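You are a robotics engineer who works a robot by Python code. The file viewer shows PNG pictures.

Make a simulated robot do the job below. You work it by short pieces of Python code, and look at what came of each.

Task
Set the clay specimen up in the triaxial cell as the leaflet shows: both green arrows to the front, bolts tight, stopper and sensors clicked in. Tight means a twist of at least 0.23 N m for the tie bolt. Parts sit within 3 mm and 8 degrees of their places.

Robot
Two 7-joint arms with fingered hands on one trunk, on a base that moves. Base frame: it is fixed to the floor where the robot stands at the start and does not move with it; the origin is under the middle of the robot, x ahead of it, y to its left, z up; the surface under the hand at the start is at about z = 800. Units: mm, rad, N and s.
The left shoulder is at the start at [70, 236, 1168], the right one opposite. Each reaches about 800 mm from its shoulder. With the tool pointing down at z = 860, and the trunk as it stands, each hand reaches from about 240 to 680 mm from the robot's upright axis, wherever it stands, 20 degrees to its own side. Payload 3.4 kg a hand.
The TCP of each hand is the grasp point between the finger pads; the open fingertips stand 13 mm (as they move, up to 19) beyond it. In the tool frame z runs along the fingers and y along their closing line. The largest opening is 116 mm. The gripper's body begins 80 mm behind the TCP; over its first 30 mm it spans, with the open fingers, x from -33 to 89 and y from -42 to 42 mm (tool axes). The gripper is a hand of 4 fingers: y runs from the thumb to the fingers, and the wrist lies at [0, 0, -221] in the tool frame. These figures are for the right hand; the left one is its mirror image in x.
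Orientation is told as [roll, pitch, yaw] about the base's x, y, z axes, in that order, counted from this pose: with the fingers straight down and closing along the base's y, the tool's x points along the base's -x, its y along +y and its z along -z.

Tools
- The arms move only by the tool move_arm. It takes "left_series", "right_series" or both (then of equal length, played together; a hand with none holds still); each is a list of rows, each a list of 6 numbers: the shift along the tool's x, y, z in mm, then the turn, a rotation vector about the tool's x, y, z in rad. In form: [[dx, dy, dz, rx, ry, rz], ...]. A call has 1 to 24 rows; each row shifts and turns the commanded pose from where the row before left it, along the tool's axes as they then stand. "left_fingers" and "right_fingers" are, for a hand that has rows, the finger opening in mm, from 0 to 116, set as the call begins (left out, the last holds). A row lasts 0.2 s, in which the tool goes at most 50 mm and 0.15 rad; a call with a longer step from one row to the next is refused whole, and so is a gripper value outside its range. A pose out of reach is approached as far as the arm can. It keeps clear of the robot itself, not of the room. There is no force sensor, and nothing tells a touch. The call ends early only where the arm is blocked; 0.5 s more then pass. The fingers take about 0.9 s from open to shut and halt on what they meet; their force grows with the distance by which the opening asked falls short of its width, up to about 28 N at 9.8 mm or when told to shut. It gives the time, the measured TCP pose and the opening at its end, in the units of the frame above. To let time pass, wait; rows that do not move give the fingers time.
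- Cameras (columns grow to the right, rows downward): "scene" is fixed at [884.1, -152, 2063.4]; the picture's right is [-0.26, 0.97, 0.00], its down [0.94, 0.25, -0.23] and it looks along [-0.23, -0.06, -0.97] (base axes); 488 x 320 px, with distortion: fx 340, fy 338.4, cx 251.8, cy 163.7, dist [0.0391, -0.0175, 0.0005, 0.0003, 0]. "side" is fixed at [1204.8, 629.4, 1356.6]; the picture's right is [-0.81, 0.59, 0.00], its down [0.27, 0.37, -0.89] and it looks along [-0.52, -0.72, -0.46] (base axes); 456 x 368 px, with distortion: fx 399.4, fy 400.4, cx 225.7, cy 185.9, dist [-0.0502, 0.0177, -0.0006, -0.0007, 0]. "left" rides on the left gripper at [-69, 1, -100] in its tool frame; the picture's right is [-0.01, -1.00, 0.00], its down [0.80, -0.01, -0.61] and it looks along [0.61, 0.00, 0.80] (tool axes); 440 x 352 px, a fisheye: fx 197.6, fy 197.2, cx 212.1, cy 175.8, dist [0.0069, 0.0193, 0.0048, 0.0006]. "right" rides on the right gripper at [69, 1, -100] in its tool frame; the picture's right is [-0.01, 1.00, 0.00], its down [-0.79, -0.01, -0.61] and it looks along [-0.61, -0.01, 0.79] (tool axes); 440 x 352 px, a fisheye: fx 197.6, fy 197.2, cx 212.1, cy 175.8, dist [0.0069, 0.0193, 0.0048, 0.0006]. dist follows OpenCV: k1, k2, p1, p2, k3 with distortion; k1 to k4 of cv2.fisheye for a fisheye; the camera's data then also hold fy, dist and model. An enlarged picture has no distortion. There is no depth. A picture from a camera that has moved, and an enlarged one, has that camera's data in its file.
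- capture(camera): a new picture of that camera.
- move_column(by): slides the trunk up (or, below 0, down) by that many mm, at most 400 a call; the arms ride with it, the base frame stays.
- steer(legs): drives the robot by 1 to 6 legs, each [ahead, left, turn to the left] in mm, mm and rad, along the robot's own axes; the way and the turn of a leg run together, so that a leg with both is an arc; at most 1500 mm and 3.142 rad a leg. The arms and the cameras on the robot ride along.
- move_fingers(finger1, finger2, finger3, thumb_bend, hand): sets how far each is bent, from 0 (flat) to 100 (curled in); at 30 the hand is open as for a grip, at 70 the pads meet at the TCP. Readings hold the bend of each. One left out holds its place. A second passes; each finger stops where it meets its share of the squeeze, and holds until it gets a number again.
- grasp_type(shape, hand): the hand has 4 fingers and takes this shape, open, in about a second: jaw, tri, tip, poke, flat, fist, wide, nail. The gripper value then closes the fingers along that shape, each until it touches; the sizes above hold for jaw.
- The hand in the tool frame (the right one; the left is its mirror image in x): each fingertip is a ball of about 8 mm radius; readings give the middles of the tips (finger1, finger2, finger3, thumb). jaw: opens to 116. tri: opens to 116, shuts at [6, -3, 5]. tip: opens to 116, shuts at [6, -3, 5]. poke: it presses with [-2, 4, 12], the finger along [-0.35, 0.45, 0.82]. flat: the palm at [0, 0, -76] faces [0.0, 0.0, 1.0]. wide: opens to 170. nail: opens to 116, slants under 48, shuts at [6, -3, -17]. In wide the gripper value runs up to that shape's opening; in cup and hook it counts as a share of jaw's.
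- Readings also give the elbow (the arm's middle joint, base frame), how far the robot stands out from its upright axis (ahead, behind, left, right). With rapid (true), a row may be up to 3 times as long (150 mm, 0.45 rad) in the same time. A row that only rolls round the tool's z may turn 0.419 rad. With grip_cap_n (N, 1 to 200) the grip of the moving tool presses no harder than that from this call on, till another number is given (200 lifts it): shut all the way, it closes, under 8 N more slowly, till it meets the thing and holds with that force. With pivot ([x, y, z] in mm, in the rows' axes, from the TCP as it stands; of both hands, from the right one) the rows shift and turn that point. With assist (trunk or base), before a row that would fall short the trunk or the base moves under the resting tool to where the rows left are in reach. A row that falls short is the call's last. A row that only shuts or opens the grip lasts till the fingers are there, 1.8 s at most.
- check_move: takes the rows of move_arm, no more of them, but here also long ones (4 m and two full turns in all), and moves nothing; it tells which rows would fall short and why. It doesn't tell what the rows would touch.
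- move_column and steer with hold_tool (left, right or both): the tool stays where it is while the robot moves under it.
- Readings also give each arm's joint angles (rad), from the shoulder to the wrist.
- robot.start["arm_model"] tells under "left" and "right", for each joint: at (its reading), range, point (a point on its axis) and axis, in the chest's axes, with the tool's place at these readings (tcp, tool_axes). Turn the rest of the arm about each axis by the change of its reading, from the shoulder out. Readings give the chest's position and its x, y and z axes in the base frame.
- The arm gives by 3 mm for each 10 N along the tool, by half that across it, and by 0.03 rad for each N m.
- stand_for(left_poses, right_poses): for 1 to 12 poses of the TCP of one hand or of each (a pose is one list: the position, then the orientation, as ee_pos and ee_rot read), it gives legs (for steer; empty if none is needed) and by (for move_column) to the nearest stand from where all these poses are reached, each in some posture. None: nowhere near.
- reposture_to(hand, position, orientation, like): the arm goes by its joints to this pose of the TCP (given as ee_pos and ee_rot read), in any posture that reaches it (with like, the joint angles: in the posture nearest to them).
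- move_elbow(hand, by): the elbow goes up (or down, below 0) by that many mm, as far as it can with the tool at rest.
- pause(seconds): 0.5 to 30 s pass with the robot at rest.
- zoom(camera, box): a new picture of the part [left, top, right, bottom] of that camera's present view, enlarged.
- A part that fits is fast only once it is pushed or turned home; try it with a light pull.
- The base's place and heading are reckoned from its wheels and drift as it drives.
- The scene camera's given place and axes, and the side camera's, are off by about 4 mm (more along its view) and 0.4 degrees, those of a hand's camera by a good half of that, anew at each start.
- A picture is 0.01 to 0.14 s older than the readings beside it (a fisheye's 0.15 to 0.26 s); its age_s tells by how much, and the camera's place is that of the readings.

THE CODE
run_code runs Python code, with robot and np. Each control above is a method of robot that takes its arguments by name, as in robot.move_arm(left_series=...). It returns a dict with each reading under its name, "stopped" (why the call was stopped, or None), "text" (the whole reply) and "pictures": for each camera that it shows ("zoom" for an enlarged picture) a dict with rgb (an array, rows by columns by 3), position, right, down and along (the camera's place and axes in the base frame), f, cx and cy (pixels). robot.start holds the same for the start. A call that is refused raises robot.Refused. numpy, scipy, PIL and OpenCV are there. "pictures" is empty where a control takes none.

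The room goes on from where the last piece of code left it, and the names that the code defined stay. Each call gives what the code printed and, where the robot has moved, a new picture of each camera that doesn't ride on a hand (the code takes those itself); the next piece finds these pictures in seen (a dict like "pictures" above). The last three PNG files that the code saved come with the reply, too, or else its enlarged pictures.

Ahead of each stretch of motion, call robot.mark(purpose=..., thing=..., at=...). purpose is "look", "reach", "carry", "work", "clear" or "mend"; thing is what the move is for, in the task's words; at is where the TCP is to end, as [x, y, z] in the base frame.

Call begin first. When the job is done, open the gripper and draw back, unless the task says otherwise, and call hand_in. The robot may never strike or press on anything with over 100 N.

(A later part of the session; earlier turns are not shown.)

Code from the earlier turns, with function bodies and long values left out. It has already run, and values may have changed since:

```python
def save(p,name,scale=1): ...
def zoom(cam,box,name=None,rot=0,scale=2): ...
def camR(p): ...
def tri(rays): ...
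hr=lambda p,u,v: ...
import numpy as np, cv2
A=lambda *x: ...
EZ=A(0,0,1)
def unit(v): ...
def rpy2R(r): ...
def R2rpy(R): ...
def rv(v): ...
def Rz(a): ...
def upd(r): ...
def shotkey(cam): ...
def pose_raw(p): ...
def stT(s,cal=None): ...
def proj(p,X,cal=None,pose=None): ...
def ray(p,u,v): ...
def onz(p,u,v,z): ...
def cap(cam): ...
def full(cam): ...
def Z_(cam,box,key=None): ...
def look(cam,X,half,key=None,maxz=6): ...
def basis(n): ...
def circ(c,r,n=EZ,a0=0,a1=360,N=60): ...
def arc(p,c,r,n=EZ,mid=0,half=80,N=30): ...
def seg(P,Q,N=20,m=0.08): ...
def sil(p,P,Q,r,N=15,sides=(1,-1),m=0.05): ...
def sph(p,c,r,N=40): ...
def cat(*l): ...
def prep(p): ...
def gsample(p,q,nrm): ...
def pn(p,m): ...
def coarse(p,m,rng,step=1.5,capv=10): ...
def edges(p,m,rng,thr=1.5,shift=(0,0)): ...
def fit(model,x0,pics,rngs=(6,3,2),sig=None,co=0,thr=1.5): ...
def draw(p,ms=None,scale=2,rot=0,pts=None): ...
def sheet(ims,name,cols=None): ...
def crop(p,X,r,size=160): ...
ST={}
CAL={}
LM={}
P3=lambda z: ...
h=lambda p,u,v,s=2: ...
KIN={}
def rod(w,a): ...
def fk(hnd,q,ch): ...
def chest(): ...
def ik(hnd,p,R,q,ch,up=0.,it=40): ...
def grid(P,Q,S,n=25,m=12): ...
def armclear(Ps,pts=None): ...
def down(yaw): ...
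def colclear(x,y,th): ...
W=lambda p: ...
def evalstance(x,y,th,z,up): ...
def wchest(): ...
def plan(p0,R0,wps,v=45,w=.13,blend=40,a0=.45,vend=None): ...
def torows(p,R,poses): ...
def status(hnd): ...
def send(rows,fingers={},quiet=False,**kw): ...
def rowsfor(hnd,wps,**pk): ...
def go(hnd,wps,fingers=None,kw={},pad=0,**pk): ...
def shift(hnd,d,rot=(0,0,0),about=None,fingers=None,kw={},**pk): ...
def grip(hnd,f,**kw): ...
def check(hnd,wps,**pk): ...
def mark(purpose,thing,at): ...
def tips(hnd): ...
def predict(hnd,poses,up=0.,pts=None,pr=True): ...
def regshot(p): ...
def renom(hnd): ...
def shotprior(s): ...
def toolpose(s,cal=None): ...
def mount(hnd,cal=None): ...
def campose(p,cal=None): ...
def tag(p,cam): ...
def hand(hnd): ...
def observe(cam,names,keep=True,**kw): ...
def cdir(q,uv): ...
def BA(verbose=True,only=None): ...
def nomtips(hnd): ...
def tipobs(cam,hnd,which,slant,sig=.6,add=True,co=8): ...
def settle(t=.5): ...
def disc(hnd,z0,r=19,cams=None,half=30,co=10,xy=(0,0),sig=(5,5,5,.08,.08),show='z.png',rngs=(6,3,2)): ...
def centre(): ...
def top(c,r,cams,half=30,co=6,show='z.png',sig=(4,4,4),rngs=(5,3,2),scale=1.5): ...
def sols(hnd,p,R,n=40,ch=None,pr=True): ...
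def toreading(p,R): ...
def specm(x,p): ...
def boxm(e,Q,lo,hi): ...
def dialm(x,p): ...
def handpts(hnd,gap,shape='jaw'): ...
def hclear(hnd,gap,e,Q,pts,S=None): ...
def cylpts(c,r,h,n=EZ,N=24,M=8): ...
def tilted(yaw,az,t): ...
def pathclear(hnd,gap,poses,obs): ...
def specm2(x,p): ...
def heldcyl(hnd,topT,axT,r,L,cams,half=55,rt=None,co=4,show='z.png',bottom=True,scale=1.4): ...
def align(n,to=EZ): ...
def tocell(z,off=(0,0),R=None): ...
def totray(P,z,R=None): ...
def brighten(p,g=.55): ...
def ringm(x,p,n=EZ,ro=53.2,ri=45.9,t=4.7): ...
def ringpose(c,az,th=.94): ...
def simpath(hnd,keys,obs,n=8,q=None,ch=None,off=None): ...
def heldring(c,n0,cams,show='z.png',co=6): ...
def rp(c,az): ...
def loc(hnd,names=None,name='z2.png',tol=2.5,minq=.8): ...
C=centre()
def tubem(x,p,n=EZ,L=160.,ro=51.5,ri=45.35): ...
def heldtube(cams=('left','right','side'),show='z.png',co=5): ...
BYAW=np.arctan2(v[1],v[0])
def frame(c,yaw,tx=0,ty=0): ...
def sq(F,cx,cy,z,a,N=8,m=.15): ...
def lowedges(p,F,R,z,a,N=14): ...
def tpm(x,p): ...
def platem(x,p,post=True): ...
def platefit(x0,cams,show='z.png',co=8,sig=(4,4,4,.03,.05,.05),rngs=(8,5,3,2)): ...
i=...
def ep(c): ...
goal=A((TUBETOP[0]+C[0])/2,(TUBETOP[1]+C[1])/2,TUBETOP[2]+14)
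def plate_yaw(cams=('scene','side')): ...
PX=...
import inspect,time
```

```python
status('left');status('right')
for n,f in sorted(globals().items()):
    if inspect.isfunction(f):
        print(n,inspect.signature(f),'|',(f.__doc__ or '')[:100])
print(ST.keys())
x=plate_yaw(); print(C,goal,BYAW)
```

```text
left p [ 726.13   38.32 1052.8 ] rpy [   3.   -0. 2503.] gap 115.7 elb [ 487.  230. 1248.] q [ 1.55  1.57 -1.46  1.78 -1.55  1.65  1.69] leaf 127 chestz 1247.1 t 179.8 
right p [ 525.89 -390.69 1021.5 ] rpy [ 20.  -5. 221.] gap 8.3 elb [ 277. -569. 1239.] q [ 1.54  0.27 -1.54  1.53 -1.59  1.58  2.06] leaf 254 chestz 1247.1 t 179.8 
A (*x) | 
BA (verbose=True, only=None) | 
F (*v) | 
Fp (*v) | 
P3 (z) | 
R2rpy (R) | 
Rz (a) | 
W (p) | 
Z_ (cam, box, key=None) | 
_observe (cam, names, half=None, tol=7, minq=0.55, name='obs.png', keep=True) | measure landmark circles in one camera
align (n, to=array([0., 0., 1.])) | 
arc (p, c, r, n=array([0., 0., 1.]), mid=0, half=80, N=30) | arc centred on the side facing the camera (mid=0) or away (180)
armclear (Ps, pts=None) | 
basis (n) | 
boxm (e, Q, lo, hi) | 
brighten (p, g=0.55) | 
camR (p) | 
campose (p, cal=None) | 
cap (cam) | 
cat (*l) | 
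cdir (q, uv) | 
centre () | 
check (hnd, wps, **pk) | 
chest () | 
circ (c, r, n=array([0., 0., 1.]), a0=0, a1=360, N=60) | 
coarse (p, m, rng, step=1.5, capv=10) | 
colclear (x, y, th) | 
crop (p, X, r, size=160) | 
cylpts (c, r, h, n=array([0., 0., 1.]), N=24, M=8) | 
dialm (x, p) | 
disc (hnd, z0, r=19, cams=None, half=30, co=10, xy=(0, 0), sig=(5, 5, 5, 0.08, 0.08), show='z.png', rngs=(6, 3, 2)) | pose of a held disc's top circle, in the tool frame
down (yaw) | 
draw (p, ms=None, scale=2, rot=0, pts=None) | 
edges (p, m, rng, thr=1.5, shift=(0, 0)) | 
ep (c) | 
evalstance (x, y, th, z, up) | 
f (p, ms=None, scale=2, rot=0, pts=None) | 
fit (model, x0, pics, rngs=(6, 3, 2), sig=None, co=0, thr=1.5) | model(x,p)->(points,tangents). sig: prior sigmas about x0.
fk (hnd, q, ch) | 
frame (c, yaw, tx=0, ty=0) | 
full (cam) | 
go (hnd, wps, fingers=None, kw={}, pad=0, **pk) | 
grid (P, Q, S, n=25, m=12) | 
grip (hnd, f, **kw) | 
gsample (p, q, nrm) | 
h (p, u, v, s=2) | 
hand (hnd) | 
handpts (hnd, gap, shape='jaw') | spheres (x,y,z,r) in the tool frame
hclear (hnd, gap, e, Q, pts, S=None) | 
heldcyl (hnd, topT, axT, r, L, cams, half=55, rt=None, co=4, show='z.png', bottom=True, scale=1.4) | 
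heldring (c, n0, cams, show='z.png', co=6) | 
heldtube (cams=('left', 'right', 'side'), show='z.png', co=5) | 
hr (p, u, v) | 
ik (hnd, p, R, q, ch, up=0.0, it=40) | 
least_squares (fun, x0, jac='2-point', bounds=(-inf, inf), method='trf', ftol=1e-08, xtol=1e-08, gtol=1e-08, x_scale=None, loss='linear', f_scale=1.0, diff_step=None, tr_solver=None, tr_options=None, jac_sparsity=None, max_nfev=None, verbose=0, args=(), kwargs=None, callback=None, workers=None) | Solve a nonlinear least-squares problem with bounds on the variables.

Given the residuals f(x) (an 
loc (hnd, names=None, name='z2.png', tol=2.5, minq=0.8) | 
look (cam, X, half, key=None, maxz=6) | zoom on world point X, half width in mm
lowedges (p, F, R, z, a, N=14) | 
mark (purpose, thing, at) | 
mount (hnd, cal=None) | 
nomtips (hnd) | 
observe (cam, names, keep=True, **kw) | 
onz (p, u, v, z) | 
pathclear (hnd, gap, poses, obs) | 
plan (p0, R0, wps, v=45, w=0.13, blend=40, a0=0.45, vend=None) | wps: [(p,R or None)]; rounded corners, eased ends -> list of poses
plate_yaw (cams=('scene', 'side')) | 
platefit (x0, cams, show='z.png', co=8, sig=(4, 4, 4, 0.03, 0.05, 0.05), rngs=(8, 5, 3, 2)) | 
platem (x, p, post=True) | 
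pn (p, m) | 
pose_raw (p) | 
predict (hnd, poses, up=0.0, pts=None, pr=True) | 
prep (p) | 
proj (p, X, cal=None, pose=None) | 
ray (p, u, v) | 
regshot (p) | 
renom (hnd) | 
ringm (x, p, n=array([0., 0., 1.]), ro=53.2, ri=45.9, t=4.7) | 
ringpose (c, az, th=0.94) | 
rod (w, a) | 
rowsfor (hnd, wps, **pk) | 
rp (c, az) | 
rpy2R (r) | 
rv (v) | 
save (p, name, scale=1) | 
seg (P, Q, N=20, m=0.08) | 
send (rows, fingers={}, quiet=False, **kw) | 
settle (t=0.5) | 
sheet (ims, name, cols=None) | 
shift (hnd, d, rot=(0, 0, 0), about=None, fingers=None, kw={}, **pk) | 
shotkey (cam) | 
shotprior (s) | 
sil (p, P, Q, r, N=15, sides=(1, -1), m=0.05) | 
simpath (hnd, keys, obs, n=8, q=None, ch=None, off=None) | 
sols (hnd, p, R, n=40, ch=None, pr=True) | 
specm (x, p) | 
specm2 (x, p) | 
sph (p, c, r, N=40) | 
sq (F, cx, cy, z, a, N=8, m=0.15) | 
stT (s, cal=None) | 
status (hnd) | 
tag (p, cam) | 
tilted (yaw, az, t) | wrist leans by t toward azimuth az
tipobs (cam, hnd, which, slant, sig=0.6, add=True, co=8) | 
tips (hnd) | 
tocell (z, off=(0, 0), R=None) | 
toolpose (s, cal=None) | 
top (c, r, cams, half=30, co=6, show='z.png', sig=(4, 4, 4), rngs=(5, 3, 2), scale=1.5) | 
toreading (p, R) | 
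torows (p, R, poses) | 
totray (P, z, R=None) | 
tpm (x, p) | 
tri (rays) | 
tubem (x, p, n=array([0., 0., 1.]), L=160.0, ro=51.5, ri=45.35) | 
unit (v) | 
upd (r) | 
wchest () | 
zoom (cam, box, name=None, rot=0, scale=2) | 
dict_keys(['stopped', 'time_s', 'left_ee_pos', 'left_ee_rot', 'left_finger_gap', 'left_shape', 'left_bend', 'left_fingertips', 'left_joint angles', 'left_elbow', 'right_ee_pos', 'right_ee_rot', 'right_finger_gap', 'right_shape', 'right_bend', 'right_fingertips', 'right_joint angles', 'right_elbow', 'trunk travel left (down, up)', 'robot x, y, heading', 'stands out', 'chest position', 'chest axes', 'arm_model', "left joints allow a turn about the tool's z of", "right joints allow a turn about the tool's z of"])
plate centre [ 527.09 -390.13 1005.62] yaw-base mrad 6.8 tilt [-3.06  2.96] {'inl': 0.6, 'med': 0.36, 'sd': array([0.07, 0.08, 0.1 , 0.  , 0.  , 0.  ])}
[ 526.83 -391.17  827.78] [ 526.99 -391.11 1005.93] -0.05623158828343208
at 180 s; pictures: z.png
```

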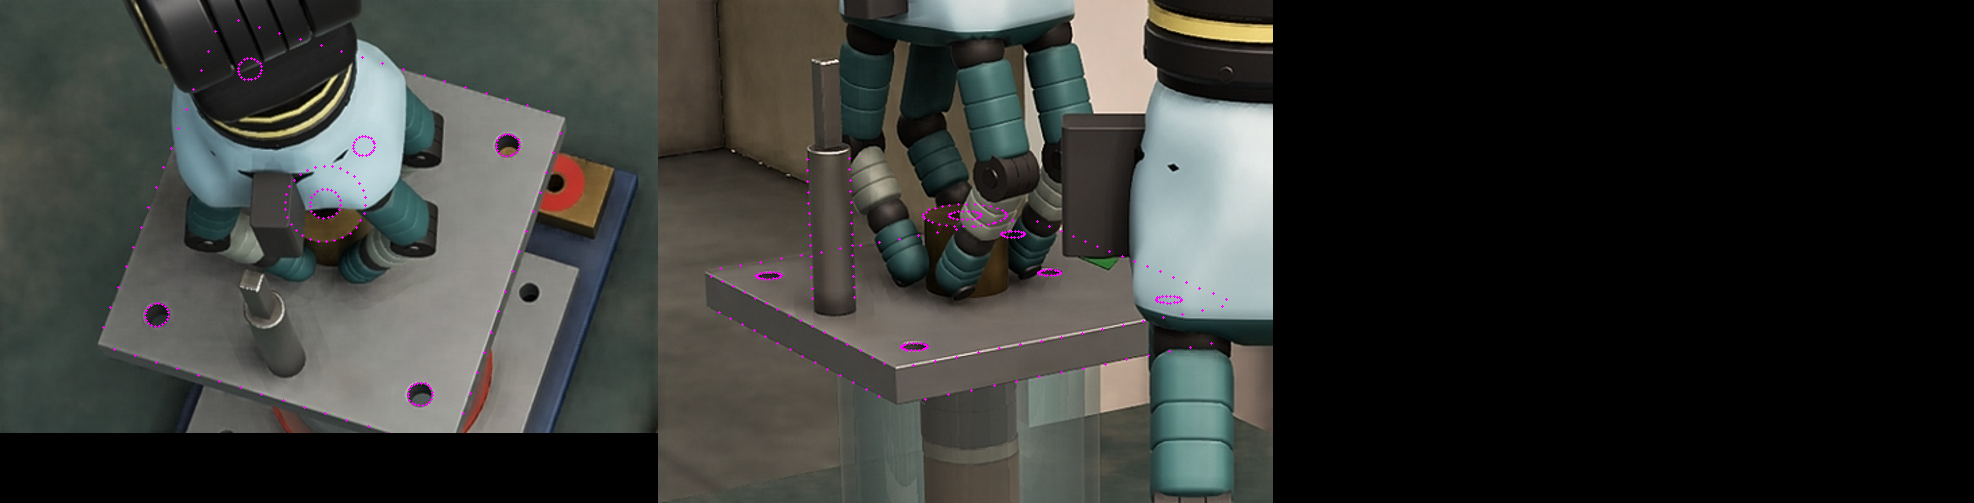

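```python
ch=wchest(); print(type(ch),ch)
print(ST['trunk travel left (down, up)'], ST["left joints allow a turn about the tool's z of"], ST["right joints allow a turn about the tool's z of"])
for k in('hNL','hNR','hFL','hFR','b1','b2','b3','b4','pist','stop','red','yel','blu','py','pb','pr'): print(k,LM[k])
print(KIN['left'])
q=A(*ST['left_joint angles']); print(fk('left',q,ch))
p1=look('left',A(730,38,1000),45); p2=look('side',A(730,10,930),110); p3=look('scene',A(700,-60,930),170)
sheet([draw(p,[],scale=1.4) for p in(p1,p2,p3)],'z.png')
```

```text
<class 'tuple'> (array([[ 0.85,  0.53,  0.  ],
       [-0.53,  0.85, -0.  ],
       [-0.  , -0.  ,  1.  ]]), array([ 135.78, -153.04, 1247.1 ]))
[-750.0, 190.0] [4.712, -1.222] [0.873, -5.061]
hNL [ 474.1  -332.13  827.82]
hNR [ 467.79 -443.91  827.74]
hFL [ 585.88 -338.39  827.85]
hFR [ 579.56 -450.24  827.71]
b1 [ 726.19 -139.16 1017.47]
b2 [ 729.28  -82.02 1017.56]
b3 [ 729.01  -22.86 1017.47]
b4 [ 729.45   37.16 1017.46]
pist [ 728.36 -202.43  897.57]
stop [ 658.79 -142.24  865.26]
red [659.12 -82.12 899.72]
yel [659.57 -22.24 899.71]
blu [659.96  37.65 899.72]
py [ 412.28 -434.91  828.31]
pb [ 415.13 -385.03  828.22]
pr [ 417.91 -335.12  828.23]
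{'at': array([ 1.99, -0.01, -1.33,  0.97, -1.33,  1.99, -0.49]), 'lo': array([-1.15, -0.4 , -2.57,  0.03, -2.86, -2.01, -3.  ]), 'hi': array([2.97, 2.57, 2.57, 2.51, 2.86, 2.01, 3.  ]), 'P': array([[ 67.5, 170.6,   0. ],
       [ 67.5, 237.5,   0. ],
       [142.3, 236.4,  33.7],
       [313.6, 205.9, 118.6],
       [378.4, 143.1, 164.5],
       [466.5, -23.4, 248.7],
       [466.7, -23.5, 193.7]]), 'W': array([[ 0.  , -1.  ,  0.  ],
       [-0.41,  0.  ,  0.91],
       [-0.91,  0.01, -0.41],
       [ 0.4 , -0.24, -0.89],
       [-0.43,  0.81, -0.41],
       [ 0.88,  0.47,  0.  ],
       [-0.  ,  0.  ,  1.  ]]), 'tcp': array([467.3, -23.8,  27.3]), 'R': array([[-1.,  0.,  0.],
       [ 0.,  1., -0.],
       [-0., -0., -1.]])}
(array([ 725.66,   40.95, 1053.82]), array([[ 0.8 , -0.6 ,  0.  ],
       [-0.6 , -0.8 , -0.01],
       [ 0.  ,  0.  , -1.  ]]), array([[ 283.03,  -43.58, 1246.7 ],
       [ 318.3 ,   13.26, 1246.6 ],
       [ 361.65,   82.93, 1246.33],
       [ 487.13,  230.36, 1248.43],
       [ 576.84,  184.27, 1257.32],
       [ 725.34,   42.14, 1275.22],
       [ 725.44,   41.82, 1220.22]]), array([[-0.53, -0.85,  0.  ],
       [ 0.02, -0.01,  1.  ],
       [-0.53, -0.85,  0.  ],
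       [ 0.07, -0.05, -1.  ],
       [-0.72,  0.69, -0.09],
       [ 0.69,  0.72, -0.  ],
       [-0.  ,  0.01,  1.  ]]))
at 180 s; pictures: none, as the robot has not moved
```

```python
sheet([draw(p,[],scale=1.35) for p in(p1,p2,p3)],'z.png')
Rc,pc=wchest()
q0=A(*ST['left_joint angles'])
for dz in(0,60,90,130):
    ch=(Rc,pc+EZ*dz); print('dz',dz)
    for k in('hNL','hFR','hNR','hFL'):
        q=q0.copy(); out=[]
        keys=[(A(729,37,1012),down(2.5)),(A(729,37,1235),down(2.5)),(A(*LM[k][:2],1235),down(2.5)),(A(*LM[k][:2],1022),down(2.5))]
        P,Q=hand('left')
        for (P1,Q1) in keys:
            for s in np.linspace(0,1,9)[1:]:
                q,e,Ps=ik('left',P+(P1-P)*s,Q1,q,ch,it=10)
            P=P1; out.append((round(e,1),round(np.linalg.norm(Ps[5]-Ps[1])),q[5].round(2),q[6].round(2)))
        print(k,out[1:],'elb',Ps[3].round())
```

```text
dz 0
hNL [(np.float64(0.0), 462, np.float64(1.97), np.float64(1.65)), (np.float64(0.0), 433, np.float64(1.49), np.float64(2.6)), (np.float64(0.0), 379, np.float64(0.88), np.float64(2.71))] elb [ 503.  -88. 1423.]
hFR [(np.float64(0.0), 462, np.float64(1.97), np.float64(1.65)), (np.float64(0.0), 572, np.float64(1.78), np.float64(2.19)), (np.float64(0.0), 532, np.float64(1.33), np.float64(2.41))] elb [ 528. -156. 1303.]
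hNR [(np.float64(0.0), 462, np.float64(1.97), np.float64(1.65)), (np.float64(0.0), 525, np.float64(1.62), np.float64(2.55)), (np.float64(0.0), 481, np.float64(1.07), np.float64(2.63))] elb [ 483. -168. 1372.]
hFL [(np.float64(0.0), 462, np.float64(1.97), np.float64(1.65)), (np.float64(0.0), 489, np.float64(1.63), np.float64(2.37)), (np.float64(0.0), 442, np.float64(1.21), np.float64(2.53))] elb [ 569.  -50. 1339.]
dz 60
hNL [(np.float64(0.0), 438, np.float64(1.95), np.float64(1.69)), (np.float64(0.0), 408, np.float64(1.31), np.float64(2.63)), (np.float64(0.0), 384, np.float64(0.75), np.float64(2.78))] elb [ 512. -115. 1454.]
hFR [(np.float64(0.0), 438, np.float64(1.95), np.float64(1.69)), (np.float64(0.0), 553, np.float64(1.65), np.float64(2.32)), (np.float64(0.0), 536, np.float64(1.28), np.float64(2.43))] elb [ 532. -160. 1322.]
hNR [(np.float64(0.0), 438, np.float64(1.95), np.float64(1.69)), (np.float64(0.0), 504, np.float64(1.45), np.float64(2.59)), (np.float64(0.0), 485, np.float64(1.0), np.float64(2.68))] elb [ 493. -180. 1394.]
hFL [(np.float64(0.0), 438, np.float64(1.95), np.float64(1.69)), (np.float64(0.0), 467, np.float64(1.55), np.float64(2.46)), (np.float64(0.0), 446, np.float64(1.16), np.float64(2.57))] elb [ 579.  -57. 1359.]
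dz 90
hNL [(np.float64(0.0), 428, np.float64(1.91), np.float64(1.7)), (np.float64(0.0), 397, np.float64(1.25), np.float64(2.66)), (np.float64(0.0), 390, np.float64(0.7), np.float64(2.82))] elb [ 516. -128. 1466.]
hFR [(np.float64(0.0), 428, np.float64(1.91), np.float64(1.7)), (np.float64(0.0), 545, np.float64(1.63), np.float64(2.38)), (np.float64(0.0), 540, np.float64(1.28), np.float64(2.43))] elb [ 531. -161. 1325.]
hNR [(np.float64(0.0), 428, np.float64(1.91), np.float64(1.7)), (np.float64(0.0), 496, np.float64(1.38), np.float64(2.62)), (np.float64(0.0), 490, np.float64(0.97), np.float64(2.71))] elb [ 498. -185. 1401.]
hFL [(np.float64(0.0), 428, np.float64(1.91), np.float64(1.7)), (np.float64(0.0), 458, np.float64(1.56), np.float64(2.52)), (np.float64(0.0), 452, np.float64(1.15), np.float64(2.59))] elb [ 583.  -58. 1363.]
dz 130
hNL [(np.float64(0.0), 419, np.float64(1.81), np.float64(1.7)), (np.float64(0.0), 387, np.float64(1.19), np.float64(2.74)), (np.float64(0.0), 402, np.float64(0.66), np.float64(2.88))] elb [ 523. -141. 1476.]
hFR [(np.float64(0.0), 419, np.float64(1.81), np.float64(1.7)), (np.float64(0.0), 538, np.float64(1.63), np.float64(2.44)), (np.float64(0.0), 549, np.float64(1.28), np.float64(2.41))] elb [ 524. -163. 1329.]
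hNR [(np.float64(0.0), 419, np.float64(1.81), np.float64(1.7)), (np.float64(0.0), 488, np.float64(1.33), np.float64(2.67)), (np.float64(0.0), 499, np.float64(0.96), np.float64(2.74))] elb [ 503. -189. 1406.]
hFL [(np.float64(0.0), 419, np.float64(1.81), np.float64(1.7)), (np.float64(0.0), 449, np.float64(1.6), np.float64(2.58)), (np.float64(0.0), 462, np.float64(1.19), np.float64(2.59))] elb [ 584.  -56. 1357.]
at 180 s; pictures: z.png
```

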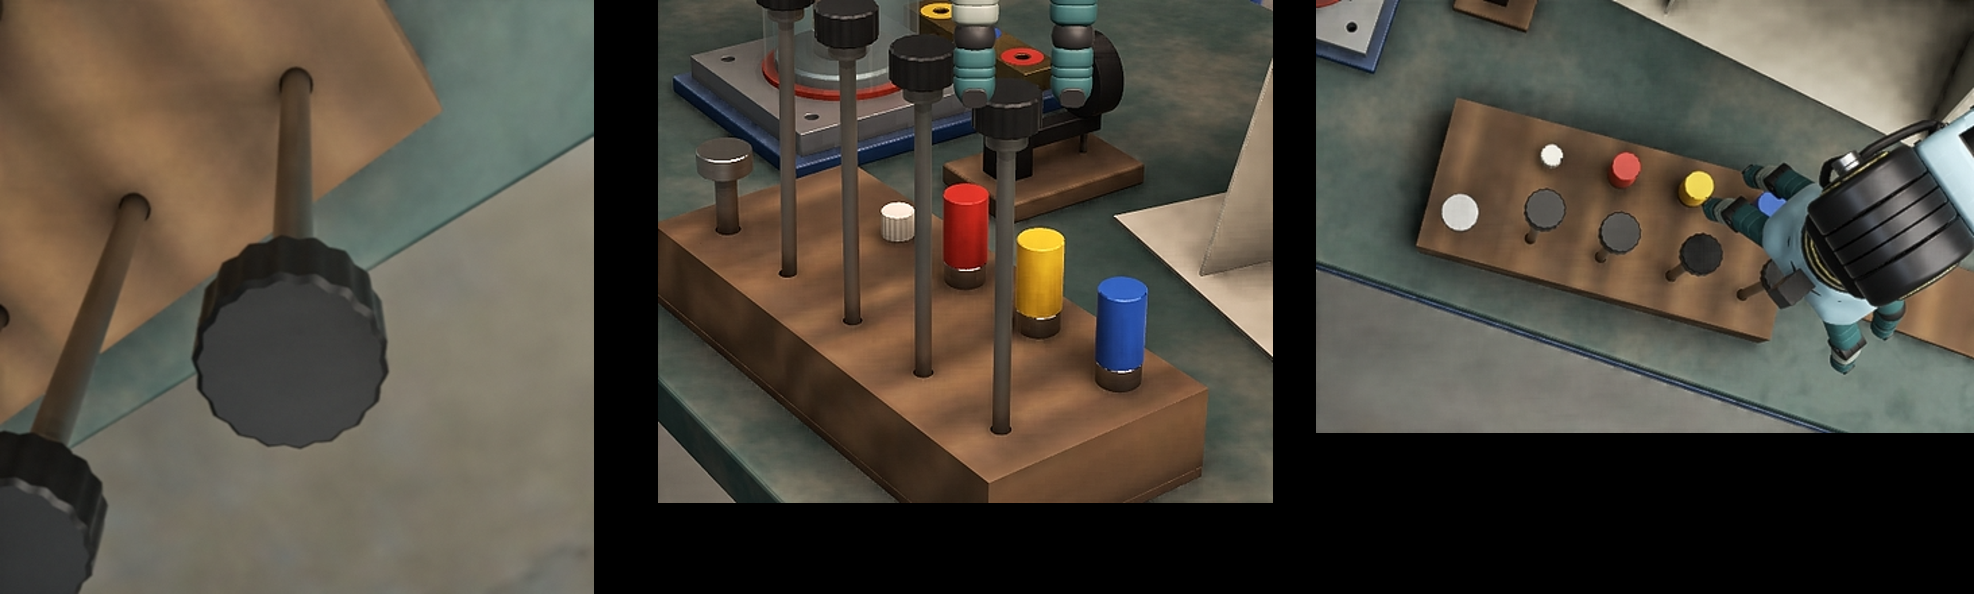

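```python
e,Q=hand('right')
mark('clear','top plate',e+EZ*80)
grip('right',36)
upd(robot.move_column(by=80,hold_tool='left')); status('left'); status('right')
OBS=(A(305,-505,1030),down(.45))
wps=[(A(400,-455,1105),down(.35)),OBS]
e,Q=hand('right'); ps=plan(e,Q,wps)
q,Ps=predict('right',ps); print(Ps.round())
print(check('right',wps))
x=plate_yaw()
```

```text
right p [ 525.89 -390.49 1021.7 ] rpy [ 20.  -2. 221.] gap 36.4 elb [ 276. -568. 1239.] q [ 1.54  0.27 -1.54  1.53 -1.59  1.58  2.06] leaf 254 chestz 1247.1 t 180.8 
left p [ 726.03   38.02 1052.2 ] rpy [   3.   -1. 2503.] gap 115.7 elb [ 489.  230. 1316.] q [ 1.44  1.56 -1.57  1.77 -1.6   1.43  1.7 ] leaf 185 chestz 1321.2 t 182.6 
right p [ 526.99 -389.79 1101.6 ] rpy [ 20.  -2. 221.] gap 36.4 elb [ 277. -568. 1319.] q [ 1.56  0.27 -1.55  1.53 -1.57  1.58  2.06] leaf 305 chestz 1321.2 t 182.6 
min clr 309 end clr 368 err 0.0 elb [  47. -660. 1300.] q [ 1.42  1.2  -1.68  2.38 -1.8   1.43  1.76]
[[ 105. -330. 1322.]
 [  70. -387. 1322.]
 [  55. -468. 1317.]
 [  47. -660. 1300.]
 [ 140. -626. 1280.]
 [ 304. -503. 1252.]
 [ 304. -503. 1197.]]
8 rows: every row is in reach
right fingertips at the last pose, as now bent (base frame): [[274.0, -488.0, 1024.0], [309.0, -472.0, 1024.0], [331.0, -519.0, 1024.0], [297.0, -534.0, 1024.0]]
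None
plate centre [ 527.09 -390.12 1005.86] yaw-base mrad 6.3 tilt [-1.26  1.36] {'inl': 0.75, 'med': 0.26, 'sd': array([0.06, 0.06, 0.06, 0.  , 0.  , 0.  ])}
at 183 s; pictures: scene, side, z.png
```

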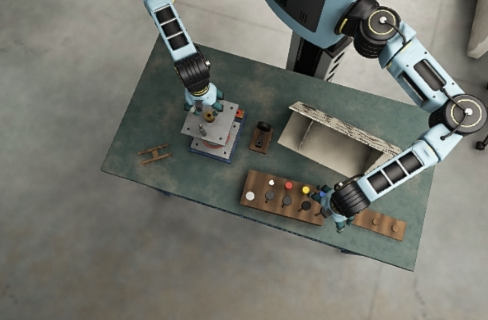

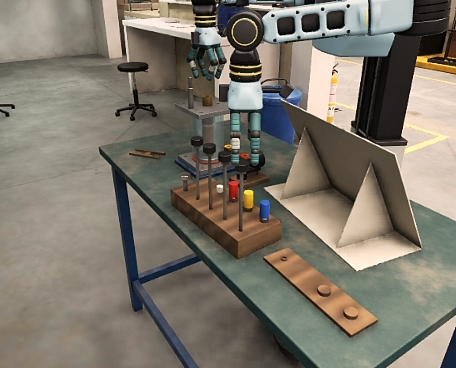

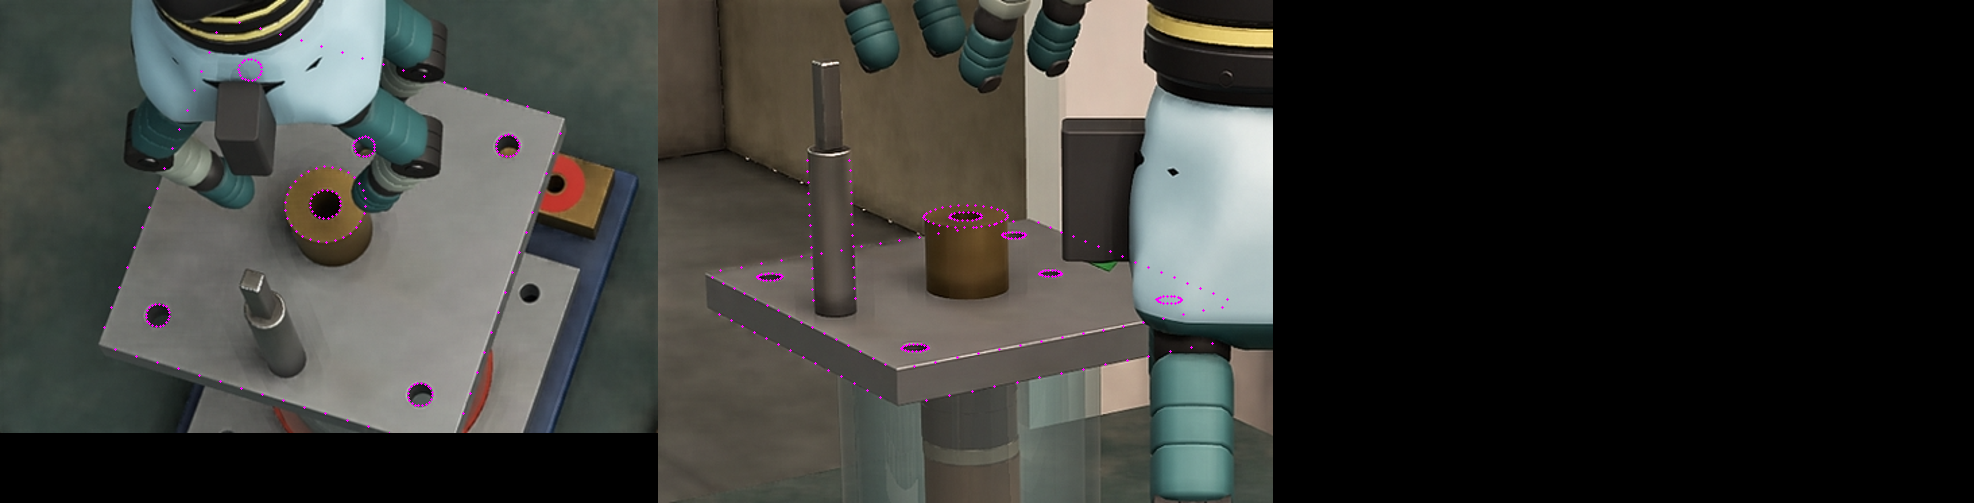

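```python
settle()
o=loc('left',['b4','b3','b2','blu','yel','red'])
def boltm(x,p,L=160,rk=14.8,rr=3.9):
    t=x[:3]; n=unit(A(x[3],x[4],1))
    return cat(circ(t,rk,n,N=64),sil(p,t-n*35,t-n*L,rr,N=30))
ps=[look('left',A(729,37,1000),45),look('side',A(729,37,935),95)]
x,i=fit(boltm,[*LM['b4'],0,0],ps,co=4,sig=(3,3,2,.03,.03)); print(x,i)
pk=look('side',A(729,-82,1000),30)
sheet([draw(p,scale=1.35) for p in ps]+[draw(pk,[circ(LM['b2']-EZ*z,r,EZ) for z,r in((0,15),(16,15),(24,10))],scale=1.35)],'z.png')
print(hand('left')[0],tips('left'))
```

```text
Traceback (most recent call last):
  File "code99", line 2, in <module>
    o=loc('left',['b4','b3','b2','blu','yel','red'])
  File "code75", line 3, in loc
    o=observe(hnd,names or BASE,name=name,tol=tol,minq=minq)
TypeError: 'tuple' object does not support item assignment
at 183 s; pictures: scene, side, 955_zoom.png, 956_zoom.png, 957_zoom.png
```

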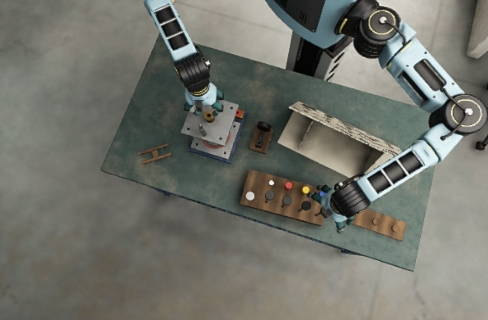

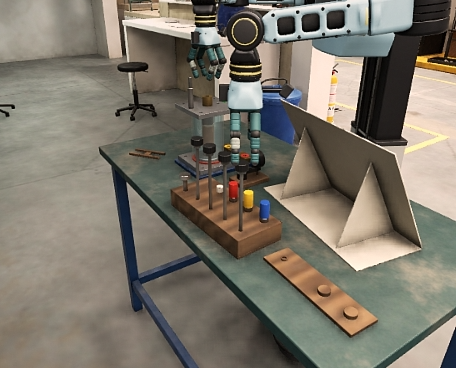

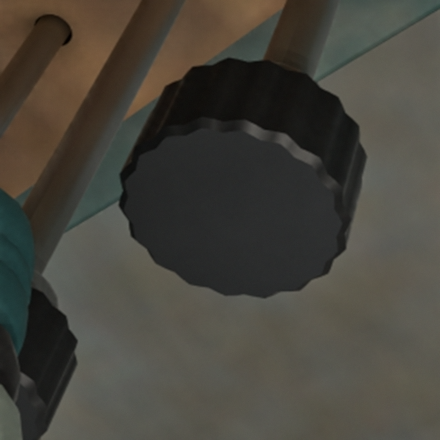

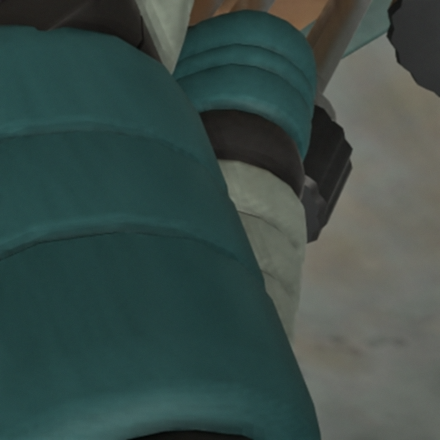

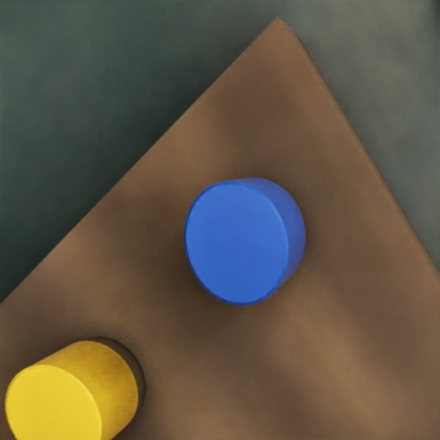

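```python
import dis,io,gc
WATCH=OBS
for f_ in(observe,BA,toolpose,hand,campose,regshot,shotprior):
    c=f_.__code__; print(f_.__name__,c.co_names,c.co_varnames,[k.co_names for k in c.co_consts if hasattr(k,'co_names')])
dis.dis(observe)
import traceback
try: observe('left',['blu'])
except Exception: traceback.print_exc()
```

```text
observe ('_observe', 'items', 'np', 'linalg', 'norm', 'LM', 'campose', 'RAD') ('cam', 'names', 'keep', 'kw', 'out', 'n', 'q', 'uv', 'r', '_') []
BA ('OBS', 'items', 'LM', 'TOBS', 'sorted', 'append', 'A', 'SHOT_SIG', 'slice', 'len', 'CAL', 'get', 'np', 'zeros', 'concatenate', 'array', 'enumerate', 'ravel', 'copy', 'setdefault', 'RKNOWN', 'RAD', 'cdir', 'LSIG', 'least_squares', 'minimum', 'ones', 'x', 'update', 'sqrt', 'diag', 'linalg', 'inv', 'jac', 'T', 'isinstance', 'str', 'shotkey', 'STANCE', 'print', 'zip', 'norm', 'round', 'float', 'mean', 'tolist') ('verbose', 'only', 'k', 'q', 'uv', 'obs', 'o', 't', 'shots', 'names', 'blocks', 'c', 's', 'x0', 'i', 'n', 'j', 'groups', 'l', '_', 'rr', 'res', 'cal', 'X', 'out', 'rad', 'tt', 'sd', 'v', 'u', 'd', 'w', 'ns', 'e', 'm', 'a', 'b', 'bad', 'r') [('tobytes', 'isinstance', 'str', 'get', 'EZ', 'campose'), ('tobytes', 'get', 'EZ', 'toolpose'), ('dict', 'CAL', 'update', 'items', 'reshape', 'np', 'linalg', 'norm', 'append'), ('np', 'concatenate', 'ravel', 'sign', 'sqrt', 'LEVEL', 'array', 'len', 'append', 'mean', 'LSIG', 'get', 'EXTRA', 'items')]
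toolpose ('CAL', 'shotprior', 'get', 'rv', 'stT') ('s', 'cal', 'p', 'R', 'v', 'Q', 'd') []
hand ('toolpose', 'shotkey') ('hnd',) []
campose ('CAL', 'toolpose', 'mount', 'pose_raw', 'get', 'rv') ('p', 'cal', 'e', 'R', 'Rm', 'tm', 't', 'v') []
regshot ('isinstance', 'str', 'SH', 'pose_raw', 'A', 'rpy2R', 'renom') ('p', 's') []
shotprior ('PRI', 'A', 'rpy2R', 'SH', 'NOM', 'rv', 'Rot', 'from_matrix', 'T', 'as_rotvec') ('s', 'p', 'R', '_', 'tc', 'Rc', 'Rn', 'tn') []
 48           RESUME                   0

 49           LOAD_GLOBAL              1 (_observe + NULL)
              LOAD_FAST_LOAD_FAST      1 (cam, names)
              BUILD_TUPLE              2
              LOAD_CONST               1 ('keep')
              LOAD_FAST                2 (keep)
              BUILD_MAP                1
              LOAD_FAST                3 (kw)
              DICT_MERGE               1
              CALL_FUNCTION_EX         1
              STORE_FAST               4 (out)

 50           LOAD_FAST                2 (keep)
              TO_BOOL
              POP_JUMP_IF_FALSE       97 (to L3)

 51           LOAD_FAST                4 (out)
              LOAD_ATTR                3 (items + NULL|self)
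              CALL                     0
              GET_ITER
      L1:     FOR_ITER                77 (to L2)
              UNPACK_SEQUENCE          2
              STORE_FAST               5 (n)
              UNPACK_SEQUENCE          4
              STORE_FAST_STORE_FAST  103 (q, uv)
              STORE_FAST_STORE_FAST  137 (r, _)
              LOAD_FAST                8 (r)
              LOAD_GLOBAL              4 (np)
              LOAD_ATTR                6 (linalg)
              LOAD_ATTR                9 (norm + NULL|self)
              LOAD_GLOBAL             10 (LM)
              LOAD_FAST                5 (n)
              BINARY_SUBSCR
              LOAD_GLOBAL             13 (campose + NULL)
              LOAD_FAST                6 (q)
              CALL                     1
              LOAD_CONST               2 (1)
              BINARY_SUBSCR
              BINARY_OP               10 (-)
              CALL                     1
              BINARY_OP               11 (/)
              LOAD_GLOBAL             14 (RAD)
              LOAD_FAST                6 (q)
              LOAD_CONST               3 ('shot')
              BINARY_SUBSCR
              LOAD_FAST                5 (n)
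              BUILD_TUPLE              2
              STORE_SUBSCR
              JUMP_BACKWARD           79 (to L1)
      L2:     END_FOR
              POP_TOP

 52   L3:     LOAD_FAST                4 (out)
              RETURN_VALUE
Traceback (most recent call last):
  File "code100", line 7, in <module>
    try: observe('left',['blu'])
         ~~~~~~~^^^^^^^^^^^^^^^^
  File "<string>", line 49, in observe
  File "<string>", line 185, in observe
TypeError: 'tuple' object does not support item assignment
at 183 s; pictures: 959_zoom.png
```

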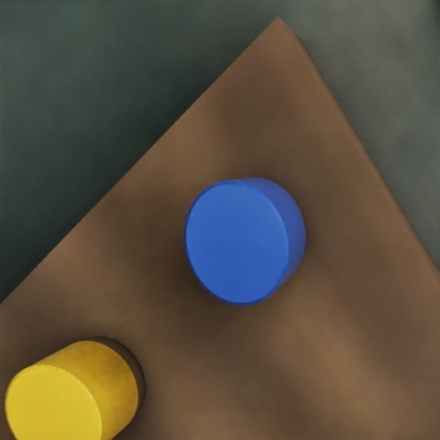

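```python
import copy
OBS={}
CAL0=copy.deepcopy(CAL); LM0=copy.deepcopy(LM)
o=loc('left',['b4','b3','blu','yel','red'])
print('changed LM',[k for k in LM if np.abs(LM[k]-LM0[k]).max()>1e-6],'CAL',[(k,CAL[k]) for k in CAL if k not in CAL0 or np.abs(np.asarray(CAL[k])-np.asarray(CAL0[k])).max()>1e-9])
def boltm(x,p,L=160,rk=14.8,rr=3.9):
    t=x[:3]; n=unit(A(x[3],x[4],1))
    return cat(circ(t,rk,n,N=64),sil(p,t-n*35,t-n*L,rr,N=30))
ps=[look('left',A(729,37,1000),45),look('side',A(729,37,935),95)]
x,i=fit(boltm,[*LM['b4'],0,0],ps,co=4,sig=(3,3,2,.03,.03)); print(x,i)
pk=look('side',A(729,-82,1000),30)
sheet([draw(p,scale=1.35) for p in ps]+[draw(pk,[circ(LM['b2']-EZ*z,r,EZ) for z,r in((0,15),(16,15),(24,10))],scale=1.35)],'z.png')
print(hand('left')[0],tips('left'))
```

```text
left located by ['blu', 'yel', 'red']
left p [ 726.79   38.71 1053.32] rpy [   2.    1. 2502.] gap 115.7 elb [ 489.  230. 1316.] q [ 1.44  1.56 -1.57  1.77 -1.6   1.44  1.7 ] leaf 184 chestz 1321.1 t 183.1 
changed LM [] CAL [(('left', 1, (726.4, 36.4, 1052.7), (0.003, 0.0, 2.497)), array([-0.  , -0.  , -0.  ,  0.55, -0.27, -0.12]))]
[ 729.59   37.19 1016.53   -0.      0.  ] {'inl': 0.69, 'med': 0.31, 'sd': array([0.07, 0.07, 0.09, 0.  , 0.  ])}
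[ 726.79   38.71 1053.32] [[ 672.28   -2.76 1048.36]
 [ 702.59  -25.18 1049.01]
 [ 781.88   80.1  1048.28]
 [ 752.    102.08 1049.14]]
at 183 s; pictures: z2.png, z.png
```

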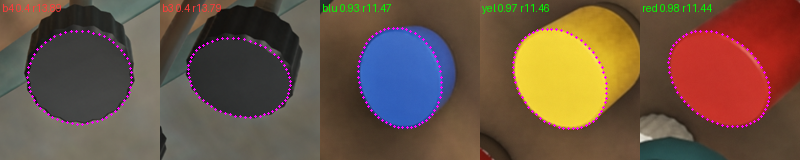

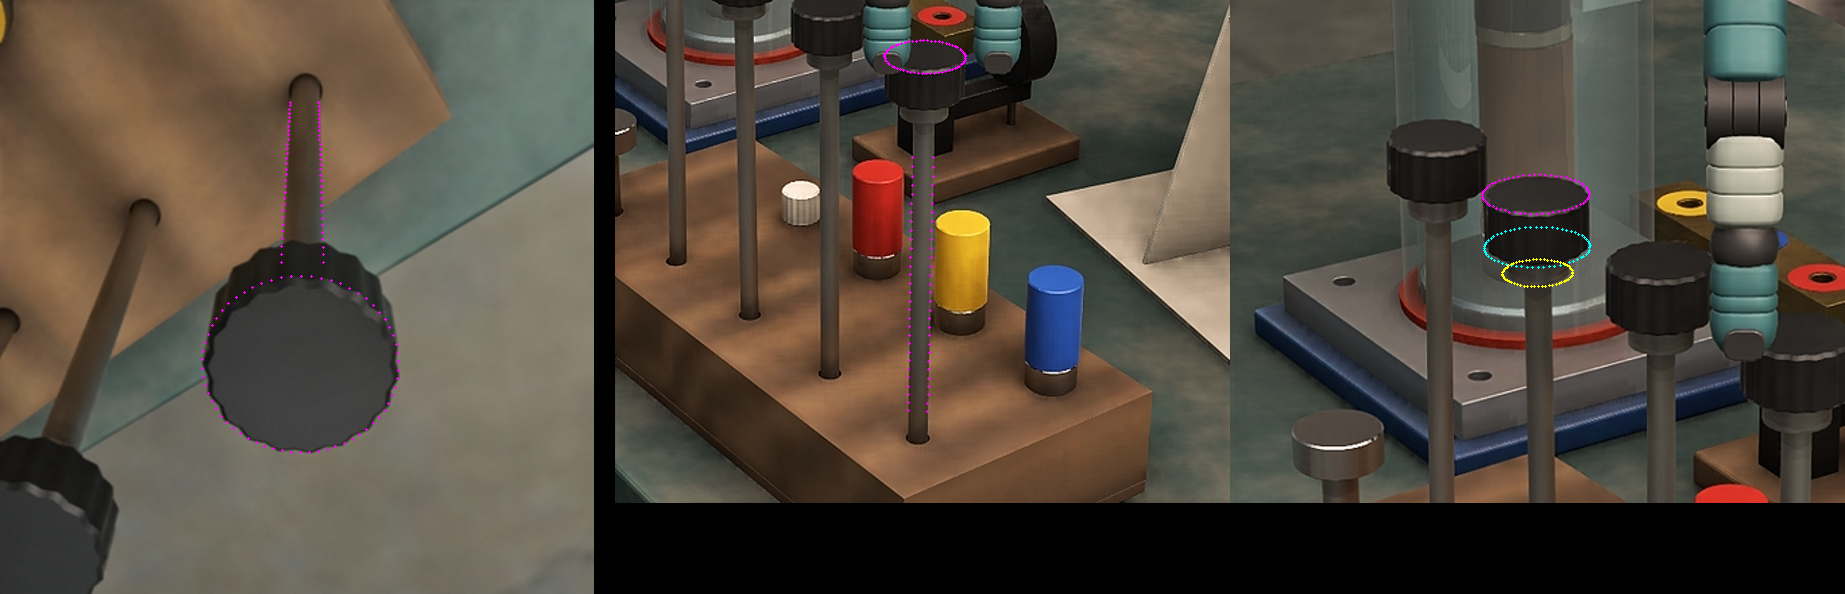

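```python
def both(rl,rr,fl=None,fr=None,lead=0,**kw):
    rl=[[0]*6]*lead+[list(r) for r in rl]; rr=[list(r) for r in rr]; n=max(len(rl),len(rr))
    rl=rl+[[0]*6]*(n-len(rl)); rr=rr+[[0]*6]*(n-len(rr))
    f_={k:v for k,v in(('left',fl),('right',fr)) if v is not None}
    return send({'left':rl,'right':rr},f_,**kw)
KB=x[:3].copy(); G=KB+A(0,0,-3.5)
rl=rowsfor('left',[(G+EZ*22,down(2.5)),(G,down(2.5))],v=10,blend=8)
rr=rowsfor('right',[(A(400,-455,1105),down(.35)),WATCH])
print(len(rl),len(rr),np.round(rl,1))
mark('reach','tie bolt',G)
both(rl,rr,fl=34,fr=116,lead=max(2,len(rr)-len(rl)))
settle()
ps=[look('left',KB-EZ*5,45),look('side',KB-EZ*5,45)]
x,i=fit(boltm,[*KB,0,0],ps,co=4,sig=(3,3,1,.01,.01)); print(x,i,'rel',x[:3]-hand('left')[0])
sheet([draw(p,scale=1.35) for p in ps]+[draw(cap('right'),[],scale=1.35)],'z.png')
```

```text
6 8 [[ 0.7 -0.1  4.4  0.  -0.   0. ]
 [ 1.2 -0.2  7.1  0.  -0.   0. ]
 [ 1.  -0.2  9.3  0.  -0.   0. ]
 [ 0.2 -0.   8.8  0.   0.   0. ]
 [ 0.   0.   6.5  0.   0.   0. ]
 [ 0.   0.   4.2  0.   0.   0. ]]
left p [ 728.94   37.53 1013.2 ] rpy [   2.    0. 2503.] gap 33.4 elb [ 495.  222. 1310.] q [ 1.36  1.52 -1.61  1.72 -1.62  1.32  1.69] leaf 170 chestz 1320.9 t 186.0 
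right p [ 303.91 -503.82 1027.  ] rpy [ -1.  -4. 441.] gap 115.7 elb [  47. -662. 1300.] q [ 1.42  1.19 -1.7   2.38 -1.8   1.43  1.78] leaf 367 chestz 1320.9 t 186.0 
[ 729.53   38.5  1016.73   -0.01    0.01] {'inl': 0.45, 'med': 0.31, 'sd': array([0.09, 0.08, 0.12, 0.  , 0.  ])} rel [0.4  0.21 3.28]
at 187 s; pictures: scene, side, z.png
```

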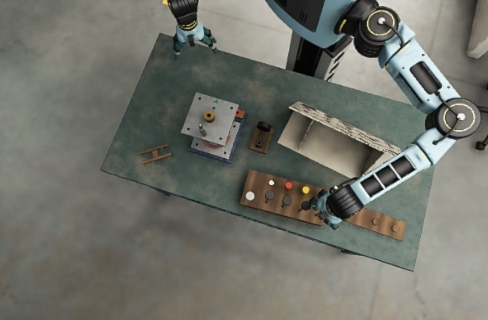

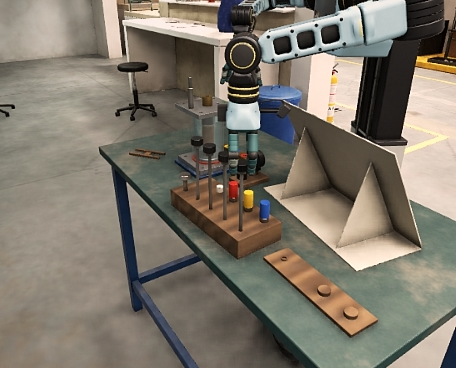

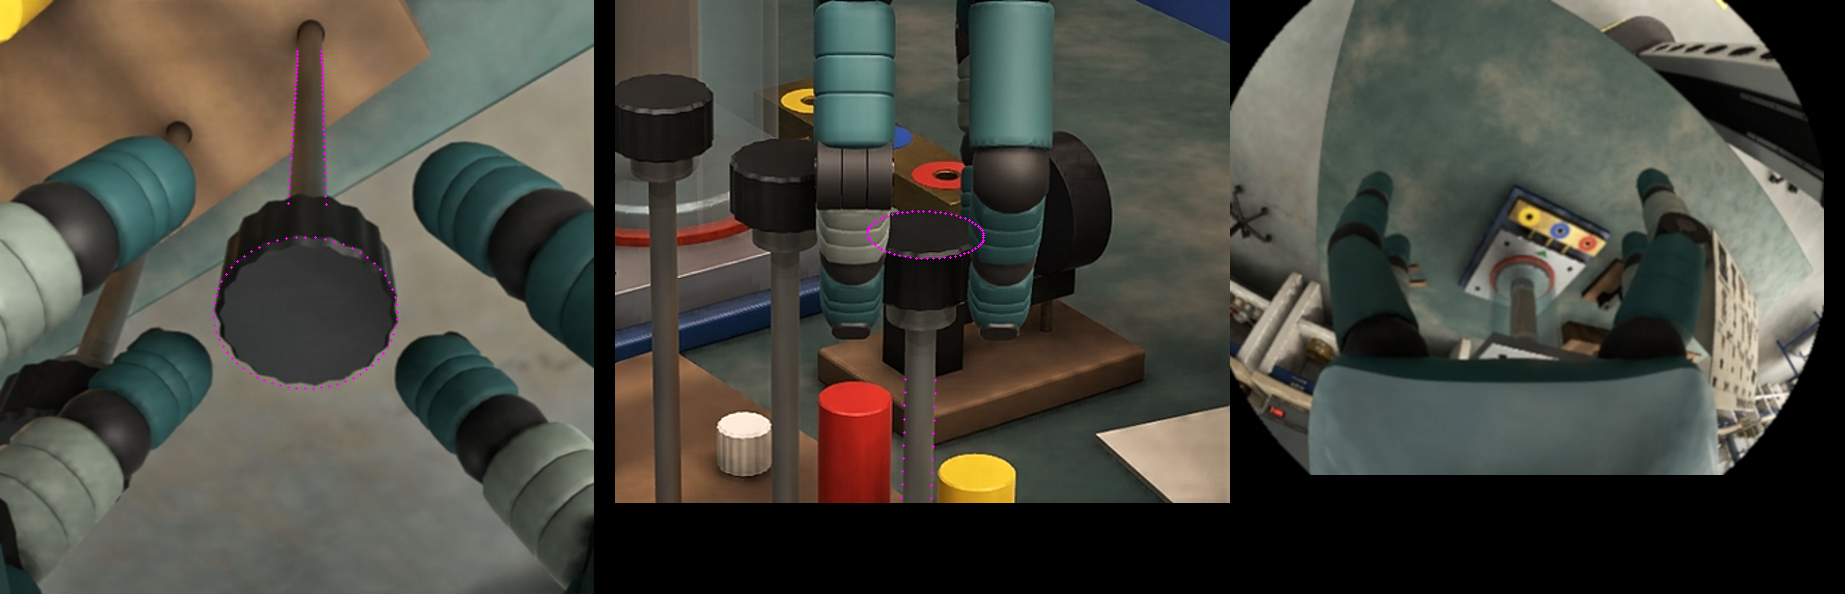

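```python
grip('left',0,grip_cap_n=10); settle()
e,Q=hand('left'); print((tips('left')-e)@Q, ST['left_bend'])
ps=[look('left',KB-EZ*5,45),look('side',KB-EZ*65,90)]
x,i=fit(boltm,[*KB,0,0],ps,co=4,sig=(3,3,1,.01,.01)); print(x,i,'rel',(x[:3]-e)@Q)
sheet([draw(p,scale=1.35) for p in ps],'z.png')
```

```text
left p [ 728.84   37.53 1013.6 ] rpy [   2.    0. 2503.] gap 5.2 elb [ 494.  222. 1310.] q [ 1.36  1.52 -1.61  1.72 -1.62  1.32  1.69] leaf 170 chestz 1320.9 t 188.1 
[[-18.8   5.3   4.7]
 [ 19.2   9.    3.9]
 [ 19.   -9.1   4.7]
 [-18.6 -10.2   4.4]] [71.0, 70.0, 69.0, 67.0]
[ 730.47   37.7  1016.7     0.     -0.  ] {'inl': 0.65, 'med': 0.19, 'sd': array([0.08, 0.09, 0.1 , 0.  , 0.  ])} rel [ 1.42 -0.32 -3.24]
at 189 s; pictures: scene, side, z.png
```

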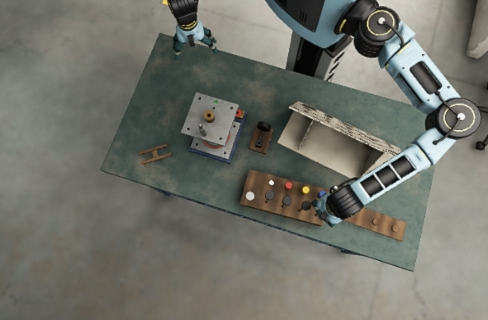

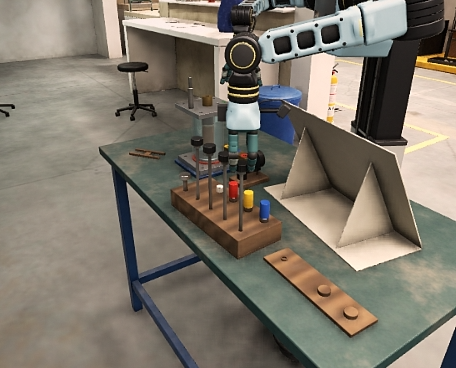

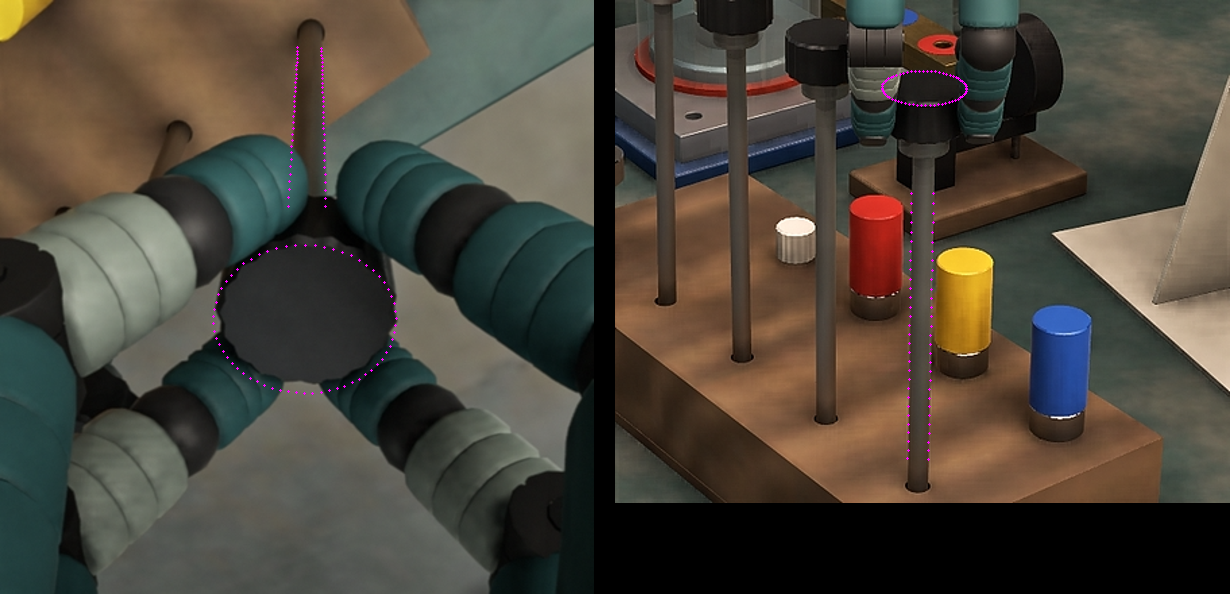

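```python
mark('carry','tie bolt',A(*LM['hNL'][:2],1026))
shift('left',A(0,0,28),v=10); settle()
e,Q=hand('left'); print((tips('left')-e)@Q, ST['left_bend'])
KB2=KB+EZ*28
ps=[look('left',KB2-EZ*5,45),look('side',KB2-EZ*85,100),look('side',KB2-EZ*15,30)]
x,i=fit(lambda x,p:boltm(x,p,rk=14.3),[*KB2,0,0],ps,co=4,sig=(3,3,2,.01,.01)); print(x,i,'rel',(x[:3]-e)@Q)
sheet([draw(p,scale=1.35) for p in ps],'z.png')
```

```text
left p [ 729.04   37.43 1041.6 ] rpy [   2.    0. 2503.] gap 3.0 elb [ 491.  226. 1314.] q [ 1.4   1.54 -1.56  1.75 -1.6   1.4   1.69] leaf 181 chestz 1320.9 t 190.2 
[[-18.4   3.6   4.8]
 [ 18.6   6.4   3.6]
 [ 19.   -9.1   4.7]
 [-19.3  -8.5   2.9]] [72.0, 71.0, 70.0, 68.0]
[ 730.58   38.75 1045.5     0.      0.  ] {'inl': 0.53, 'med': 0.41, 'sd': array([0.08, 0.09, 0.1 , 0.  , 0.  ])} rel [ 0.32 -1.99 -3.8 ]
at 191 s; pictures: scene, side, z.png
```

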